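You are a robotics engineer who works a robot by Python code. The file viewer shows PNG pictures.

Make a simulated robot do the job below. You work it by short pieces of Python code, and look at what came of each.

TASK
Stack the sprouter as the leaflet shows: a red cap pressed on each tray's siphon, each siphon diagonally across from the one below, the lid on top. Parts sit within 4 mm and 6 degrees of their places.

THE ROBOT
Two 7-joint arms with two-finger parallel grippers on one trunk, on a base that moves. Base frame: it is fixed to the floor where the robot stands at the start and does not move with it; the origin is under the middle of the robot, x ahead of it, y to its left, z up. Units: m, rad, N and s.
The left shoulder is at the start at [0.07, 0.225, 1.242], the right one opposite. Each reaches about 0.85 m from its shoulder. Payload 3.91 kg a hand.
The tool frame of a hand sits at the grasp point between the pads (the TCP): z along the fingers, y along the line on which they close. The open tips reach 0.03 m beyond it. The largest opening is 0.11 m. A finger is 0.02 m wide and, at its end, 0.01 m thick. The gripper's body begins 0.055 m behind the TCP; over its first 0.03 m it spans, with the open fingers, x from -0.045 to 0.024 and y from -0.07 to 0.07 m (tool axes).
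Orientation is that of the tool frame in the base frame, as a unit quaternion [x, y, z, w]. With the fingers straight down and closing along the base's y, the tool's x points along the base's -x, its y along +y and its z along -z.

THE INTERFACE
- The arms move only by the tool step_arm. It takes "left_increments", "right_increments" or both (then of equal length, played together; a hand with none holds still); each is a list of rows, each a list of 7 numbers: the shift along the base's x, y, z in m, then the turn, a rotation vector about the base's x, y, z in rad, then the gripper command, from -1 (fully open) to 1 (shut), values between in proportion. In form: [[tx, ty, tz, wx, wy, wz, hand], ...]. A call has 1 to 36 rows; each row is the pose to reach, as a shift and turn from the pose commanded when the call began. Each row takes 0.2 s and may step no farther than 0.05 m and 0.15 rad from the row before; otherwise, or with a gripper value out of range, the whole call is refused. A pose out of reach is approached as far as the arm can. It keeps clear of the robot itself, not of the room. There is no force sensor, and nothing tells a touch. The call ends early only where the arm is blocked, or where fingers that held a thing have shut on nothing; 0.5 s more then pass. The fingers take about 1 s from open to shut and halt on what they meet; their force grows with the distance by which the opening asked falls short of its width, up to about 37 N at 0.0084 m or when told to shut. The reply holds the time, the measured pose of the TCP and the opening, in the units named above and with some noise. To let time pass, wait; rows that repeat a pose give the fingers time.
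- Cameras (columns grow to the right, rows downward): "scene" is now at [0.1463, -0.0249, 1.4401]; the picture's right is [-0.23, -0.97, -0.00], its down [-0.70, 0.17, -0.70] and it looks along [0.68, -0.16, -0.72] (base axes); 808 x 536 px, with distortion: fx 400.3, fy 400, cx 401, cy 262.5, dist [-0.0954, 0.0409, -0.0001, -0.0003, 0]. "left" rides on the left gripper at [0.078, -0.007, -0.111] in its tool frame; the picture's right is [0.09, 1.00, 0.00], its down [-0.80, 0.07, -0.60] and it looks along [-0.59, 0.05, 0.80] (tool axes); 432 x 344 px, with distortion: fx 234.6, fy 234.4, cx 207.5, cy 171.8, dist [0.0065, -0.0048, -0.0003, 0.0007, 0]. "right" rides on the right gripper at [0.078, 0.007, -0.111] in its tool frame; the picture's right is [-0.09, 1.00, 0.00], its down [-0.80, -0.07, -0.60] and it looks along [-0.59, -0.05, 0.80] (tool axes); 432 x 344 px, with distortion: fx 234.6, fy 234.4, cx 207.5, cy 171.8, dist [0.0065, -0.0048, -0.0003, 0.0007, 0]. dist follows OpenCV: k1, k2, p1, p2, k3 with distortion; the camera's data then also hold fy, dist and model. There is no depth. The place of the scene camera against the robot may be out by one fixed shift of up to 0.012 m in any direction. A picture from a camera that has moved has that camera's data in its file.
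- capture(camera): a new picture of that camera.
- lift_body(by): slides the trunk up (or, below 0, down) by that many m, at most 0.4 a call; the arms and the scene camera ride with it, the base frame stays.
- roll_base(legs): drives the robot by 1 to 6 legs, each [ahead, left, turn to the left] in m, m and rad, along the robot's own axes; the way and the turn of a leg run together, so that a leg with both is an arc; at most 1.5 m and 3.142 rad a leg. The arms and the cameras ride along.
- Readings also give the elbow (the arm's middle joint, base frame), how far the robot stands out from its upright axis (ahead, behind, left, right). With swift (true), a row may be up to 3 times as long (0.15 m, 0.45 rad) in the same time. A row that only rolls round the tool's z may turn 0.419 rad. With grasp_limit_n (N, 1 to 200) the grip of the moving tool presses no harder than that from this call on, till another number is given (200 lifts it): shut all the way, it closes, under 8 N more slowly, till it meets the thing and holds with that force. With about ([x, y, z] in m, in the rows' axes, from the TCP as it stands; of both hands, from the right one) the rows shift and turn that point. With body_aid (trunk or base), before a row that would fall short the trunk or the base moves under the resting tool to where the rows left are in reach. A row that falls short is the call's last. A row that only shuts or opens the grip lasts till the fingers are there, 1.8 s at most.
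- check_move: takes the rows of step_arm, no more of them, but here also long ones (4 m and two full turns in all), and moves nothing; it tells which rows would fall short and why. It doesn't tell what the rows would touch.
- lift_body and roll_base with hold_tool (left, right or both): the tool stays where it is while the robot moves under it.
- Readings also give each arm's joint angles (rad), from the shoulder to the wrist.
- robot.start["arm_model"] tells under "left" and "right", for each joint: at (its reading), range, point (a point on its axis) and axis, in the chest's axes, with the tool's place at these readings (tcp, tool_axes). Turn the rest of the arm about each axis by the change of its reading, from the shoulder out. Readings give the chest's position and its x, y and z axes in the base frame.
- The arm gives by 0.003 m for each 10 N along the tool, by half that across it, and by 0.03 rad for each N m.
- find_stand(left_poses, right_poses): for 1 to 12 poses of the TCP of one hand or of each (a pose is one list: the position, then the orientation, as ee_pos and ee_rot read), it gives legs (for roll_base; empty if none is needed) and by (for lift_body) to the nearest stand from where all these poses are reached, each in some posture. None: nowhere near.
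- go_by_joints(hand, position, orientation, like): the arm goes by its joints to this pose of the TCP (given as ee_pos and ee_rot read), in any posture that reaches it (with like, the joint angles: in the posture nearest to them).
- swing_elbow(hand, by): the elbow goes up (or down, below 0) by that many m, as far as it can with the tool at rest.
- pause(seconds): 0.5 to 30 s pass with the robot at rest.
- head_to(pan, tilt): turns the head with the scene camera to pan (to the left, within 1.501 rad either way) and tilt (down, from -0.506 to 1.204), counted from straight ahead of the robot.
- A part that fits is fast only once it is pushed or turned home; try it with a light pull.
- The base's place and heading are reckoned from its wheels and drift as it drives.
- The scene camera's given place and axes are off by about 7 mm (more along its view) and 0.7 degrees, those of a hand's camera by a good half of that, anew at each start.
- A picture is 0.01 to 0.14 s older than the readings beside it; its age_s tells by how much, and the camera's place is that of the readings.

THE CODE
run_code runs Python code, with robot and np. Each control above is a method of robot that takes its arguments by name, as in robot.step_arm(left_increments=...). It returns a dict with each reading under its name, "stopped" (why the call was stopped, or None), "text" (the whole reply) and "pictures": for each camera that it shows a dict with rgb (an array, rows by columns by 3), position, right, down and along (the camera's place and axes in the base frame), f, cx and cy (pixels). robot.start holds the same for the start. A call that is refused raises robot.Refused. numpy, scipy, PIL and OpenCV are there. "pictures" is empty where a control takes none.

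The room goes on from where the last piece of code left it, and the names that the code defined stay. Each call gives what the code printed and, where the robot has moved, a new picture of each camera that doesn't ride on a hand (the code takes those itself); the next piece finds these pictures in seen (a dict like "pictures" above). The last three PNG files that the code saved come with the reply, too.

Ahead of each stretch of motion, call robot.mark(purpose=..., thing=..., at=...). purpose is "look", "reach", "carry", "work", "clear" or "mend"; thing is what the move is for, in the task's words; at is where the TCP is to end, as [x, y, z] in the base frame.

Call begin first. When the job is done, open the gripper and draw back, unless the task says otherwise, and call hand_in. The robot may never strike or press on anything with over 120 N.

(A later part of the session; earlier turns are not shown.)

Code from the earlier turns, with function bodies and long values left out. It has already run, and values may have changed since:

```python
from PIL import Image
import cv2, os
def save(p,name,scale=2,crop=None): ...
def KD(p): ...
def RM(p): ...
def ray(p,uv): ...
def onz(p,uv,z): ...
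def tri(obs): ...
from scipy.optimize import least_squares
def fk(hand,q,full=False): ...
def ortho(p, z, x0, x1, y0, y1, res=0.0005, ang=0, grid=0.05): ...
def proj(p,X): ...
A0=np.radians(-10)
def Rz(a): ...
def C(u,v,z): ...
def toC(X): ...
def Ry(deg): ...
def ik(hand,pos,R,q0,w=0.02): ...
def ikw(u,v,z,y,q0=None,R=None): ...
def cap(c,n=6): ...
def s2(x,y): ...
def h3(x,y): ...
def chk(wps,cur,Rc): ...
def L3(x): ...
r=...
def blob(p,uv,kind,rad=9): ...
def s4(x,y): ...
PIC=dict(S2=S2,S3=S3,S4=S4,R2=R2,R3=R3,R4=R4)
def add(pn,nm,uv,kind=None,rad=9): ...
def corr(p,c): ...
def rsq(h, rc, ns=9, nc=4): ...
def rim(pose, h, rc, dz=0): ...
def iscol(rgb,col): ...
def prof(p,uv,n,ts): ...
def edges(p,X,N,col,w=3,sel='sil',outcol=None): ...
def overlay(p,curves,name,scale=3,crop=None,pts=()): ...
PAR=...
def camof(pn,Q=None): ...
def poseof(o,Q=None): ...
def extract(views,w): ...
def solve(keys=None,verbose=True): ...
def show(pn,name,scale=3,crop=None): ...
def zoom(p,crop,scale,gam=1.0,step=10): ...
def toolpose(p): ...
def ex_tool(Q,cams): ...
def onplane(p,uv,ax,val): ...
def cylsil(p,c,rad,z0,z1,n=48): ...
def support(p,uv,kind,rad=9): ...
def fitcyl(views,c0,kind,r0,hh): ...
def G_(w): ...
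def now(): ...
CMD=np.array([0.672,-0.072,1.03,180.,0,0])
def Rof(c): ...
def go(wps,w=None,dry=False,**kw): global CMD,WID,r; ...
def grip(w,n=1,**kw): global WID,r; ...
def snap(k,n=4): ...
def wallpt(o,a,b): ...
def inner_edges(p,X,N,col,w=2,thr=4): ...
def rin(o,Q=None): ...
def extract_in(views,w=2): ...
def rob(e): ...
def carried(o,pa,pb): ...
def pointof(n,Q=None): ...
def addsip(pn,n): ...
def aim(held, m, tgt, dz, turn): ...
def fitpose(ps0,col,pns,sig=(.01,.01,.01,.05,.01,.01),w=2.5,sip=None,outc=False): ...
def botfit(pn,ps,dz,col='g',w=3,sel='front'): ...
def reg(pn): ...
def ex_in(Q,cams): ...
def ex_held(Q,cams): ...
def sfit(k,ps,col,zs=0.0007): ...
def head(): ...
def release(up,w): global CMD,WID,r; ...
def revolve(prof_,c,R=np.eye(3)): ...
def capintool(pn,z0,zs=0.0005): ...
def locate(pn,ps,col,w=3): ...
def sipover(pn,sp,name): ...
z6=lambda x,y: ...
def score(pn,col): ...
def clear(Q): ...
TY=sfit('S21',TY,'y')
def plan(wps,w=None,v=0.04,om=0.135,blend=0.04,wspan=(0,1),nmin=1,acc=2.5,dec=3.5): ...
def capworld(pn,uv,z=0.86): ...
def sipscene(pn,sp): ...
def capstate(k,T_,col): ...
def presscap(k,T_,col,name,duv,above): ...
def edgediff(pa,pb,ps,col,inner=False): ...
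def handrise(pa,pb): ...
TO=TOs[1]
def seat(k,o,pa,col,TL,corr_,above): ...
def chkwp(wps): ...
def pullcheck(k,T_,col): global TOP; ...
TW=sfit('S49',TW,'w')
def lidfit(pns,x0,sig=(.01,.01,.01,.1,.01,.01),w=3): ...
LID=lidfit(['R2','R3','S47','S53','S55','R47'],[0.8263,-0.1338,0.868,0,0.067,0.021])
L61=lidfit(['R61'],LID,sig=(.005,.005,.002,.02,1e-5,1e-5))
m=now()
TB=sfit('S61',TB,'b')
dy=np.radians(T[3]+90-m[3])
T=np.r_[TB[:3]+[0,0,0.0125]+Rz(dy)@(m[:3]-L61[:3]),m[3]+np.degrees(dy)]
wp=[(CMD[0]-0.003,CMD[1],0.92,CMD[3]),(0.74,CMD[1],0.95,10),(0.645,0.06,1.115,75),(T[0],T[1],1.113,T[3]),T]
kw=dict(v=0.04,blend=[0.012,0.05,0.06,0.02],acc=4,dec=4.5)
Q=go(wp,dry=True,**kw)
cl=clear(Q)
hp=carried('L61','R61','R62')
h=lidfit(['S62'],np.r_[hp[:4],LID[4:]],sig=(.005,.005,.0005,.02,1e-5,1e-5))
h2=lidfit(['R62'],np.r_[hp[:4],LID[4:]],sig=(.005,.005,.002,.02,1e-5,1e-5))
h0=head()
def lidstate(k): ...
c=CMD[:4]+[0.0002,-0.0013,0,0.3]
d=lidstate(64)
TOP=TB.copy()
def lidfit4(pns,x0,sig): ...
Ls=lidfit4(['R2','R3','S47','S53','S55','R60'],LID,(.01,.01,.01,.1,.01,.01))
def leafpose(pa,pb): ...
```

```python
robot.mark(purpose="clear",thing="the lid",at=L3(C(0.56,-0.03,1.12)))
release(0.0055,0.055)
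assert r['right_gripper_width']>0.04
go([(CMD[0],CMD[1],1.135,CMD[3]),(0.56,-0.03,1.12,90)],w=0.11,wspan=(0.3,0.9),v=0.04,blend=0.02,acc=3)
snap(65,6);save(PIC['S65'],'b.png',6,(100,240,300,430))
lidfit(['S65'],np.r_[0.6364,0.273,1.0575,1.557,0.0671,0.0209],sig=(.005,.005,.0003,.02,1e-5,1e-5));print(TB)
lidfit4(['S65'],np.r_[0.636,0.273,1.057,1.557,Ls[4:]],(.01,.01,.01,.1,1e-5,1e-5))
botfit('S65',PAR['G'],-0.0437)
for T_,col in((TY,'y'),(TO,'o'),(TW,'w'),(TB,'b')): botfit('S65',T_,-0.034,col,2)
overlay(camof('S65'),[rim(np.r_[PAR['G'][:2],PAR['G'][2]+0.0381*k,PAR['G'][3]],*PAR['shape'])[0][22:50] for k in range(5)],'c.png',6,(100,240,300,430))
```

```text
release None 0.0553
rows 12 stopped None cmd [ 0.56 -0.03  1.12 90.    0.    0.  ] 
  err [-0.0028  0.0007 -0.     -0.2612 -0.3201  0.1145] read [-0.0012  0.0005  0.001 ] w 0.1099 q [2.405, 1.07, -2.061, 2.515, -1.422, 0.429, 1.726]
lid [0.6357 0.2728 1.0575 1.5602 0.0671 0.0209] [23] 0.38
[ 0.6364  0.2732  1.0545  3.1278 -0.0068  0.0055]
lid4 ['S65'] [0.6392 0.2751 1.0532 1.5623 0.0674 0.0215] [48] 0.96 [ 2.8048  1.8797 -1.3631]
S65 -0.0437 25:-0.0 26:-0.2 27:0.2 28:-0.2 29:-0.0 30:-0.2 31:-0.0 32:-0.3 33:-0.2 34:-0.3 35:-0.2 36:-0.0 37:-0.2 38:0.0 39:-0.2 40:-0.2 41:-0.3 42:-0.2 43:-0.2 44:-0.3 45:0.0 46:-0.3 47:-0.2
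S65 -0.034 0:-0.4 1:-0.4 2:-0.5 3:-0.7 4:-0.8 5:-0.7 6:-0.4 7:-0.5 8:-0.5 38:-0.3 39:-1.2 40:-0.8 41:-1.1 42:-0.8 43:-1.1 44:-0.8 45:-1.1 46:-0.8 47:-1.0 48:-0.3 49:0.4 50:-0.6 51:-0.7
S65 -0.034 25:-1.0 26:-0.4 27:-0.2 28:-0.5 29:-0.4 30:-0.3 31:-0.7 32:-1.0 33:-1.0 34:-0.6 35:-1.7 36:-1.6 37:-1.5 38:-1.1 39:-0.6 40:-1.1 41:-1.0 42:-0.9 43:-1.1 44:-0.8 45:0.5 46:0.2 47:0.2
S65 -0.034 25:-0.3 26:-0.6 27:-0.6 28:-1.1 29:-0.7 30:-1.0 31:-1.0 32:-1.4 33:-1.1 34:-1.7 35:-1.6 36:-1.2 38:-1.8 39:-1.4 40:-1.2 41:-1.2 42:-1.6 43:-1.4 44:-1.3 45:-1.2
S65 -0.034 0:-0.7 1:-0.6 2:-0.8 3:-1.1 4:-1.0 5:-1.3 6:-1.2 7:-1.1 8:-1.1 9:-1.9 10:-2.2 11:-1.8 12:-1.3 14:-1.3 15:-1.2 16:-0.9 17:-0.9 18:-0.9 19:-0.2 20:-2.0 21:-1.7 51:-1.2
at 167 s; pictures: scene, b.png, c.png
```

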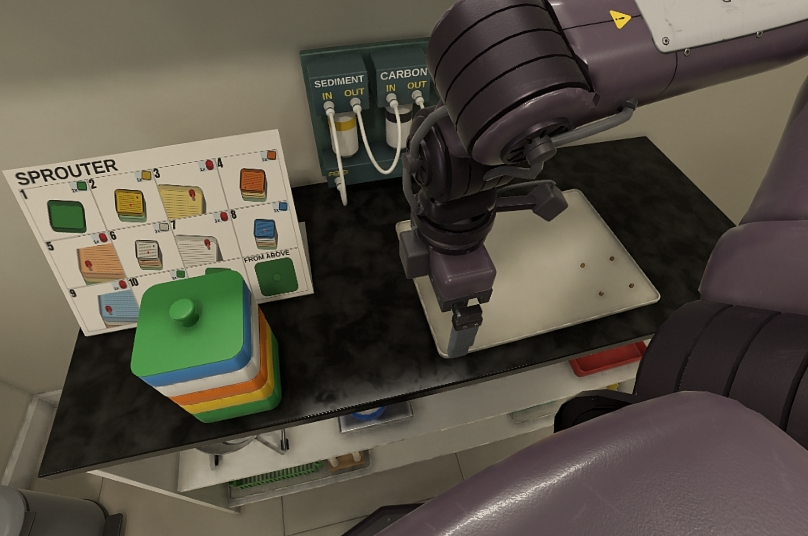

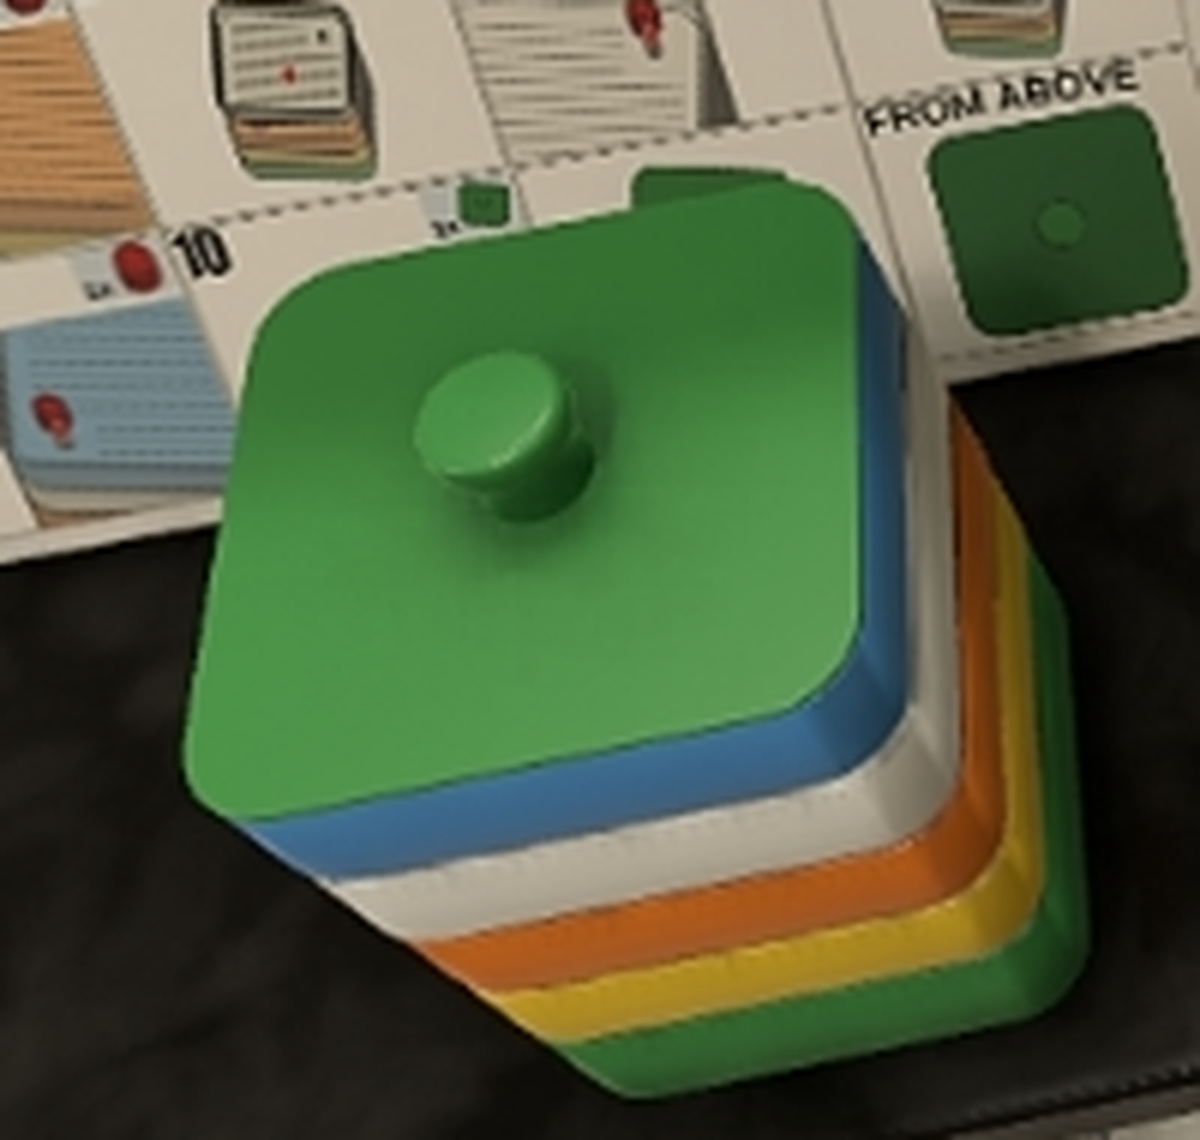

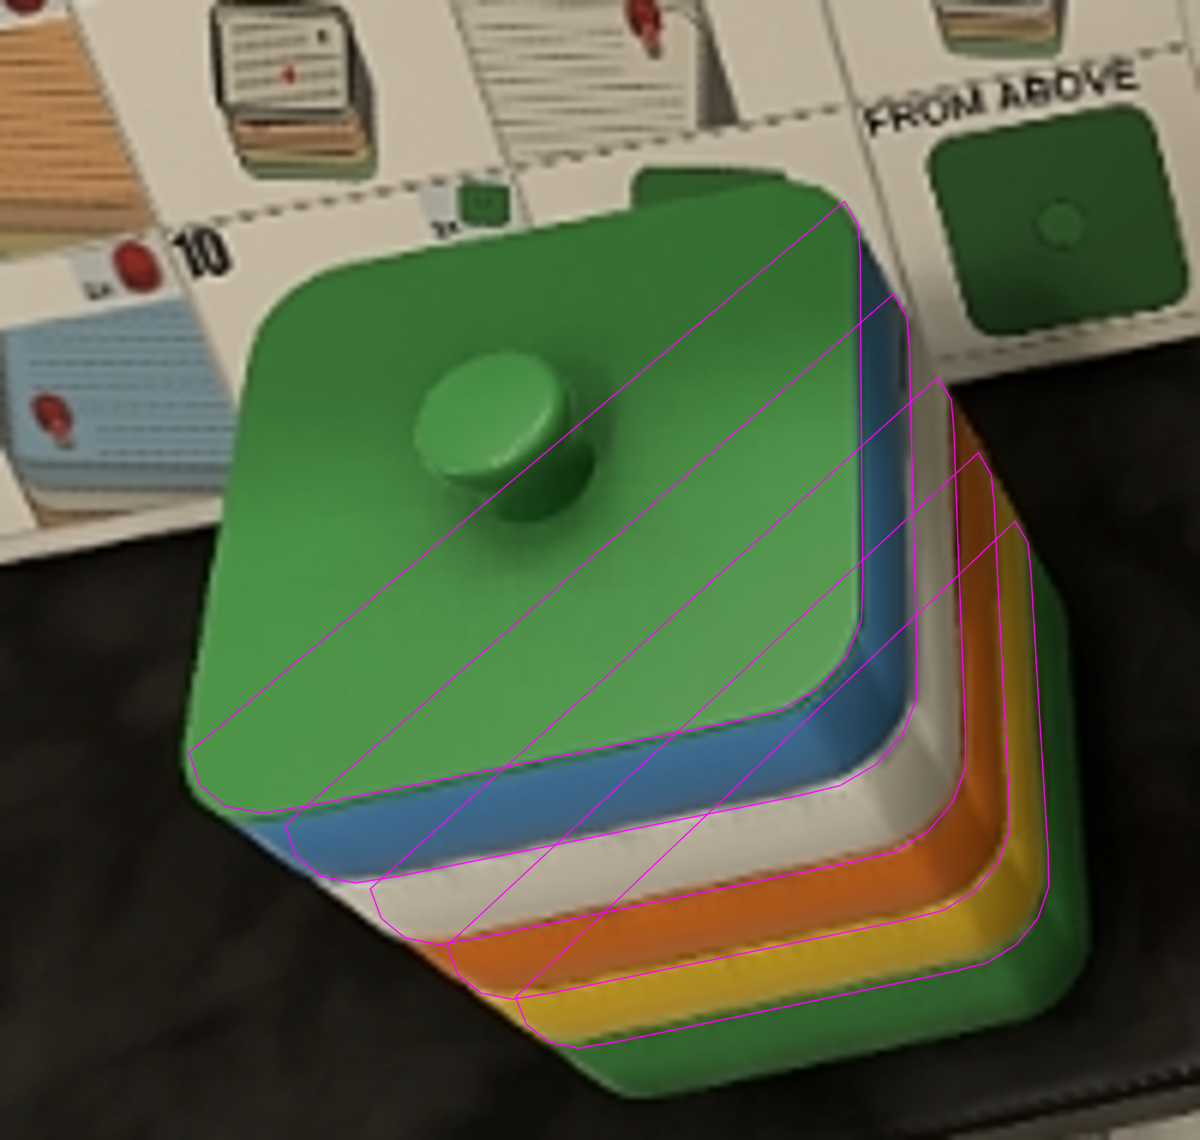

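Request:
hand_in()

```text
Handed in.
```

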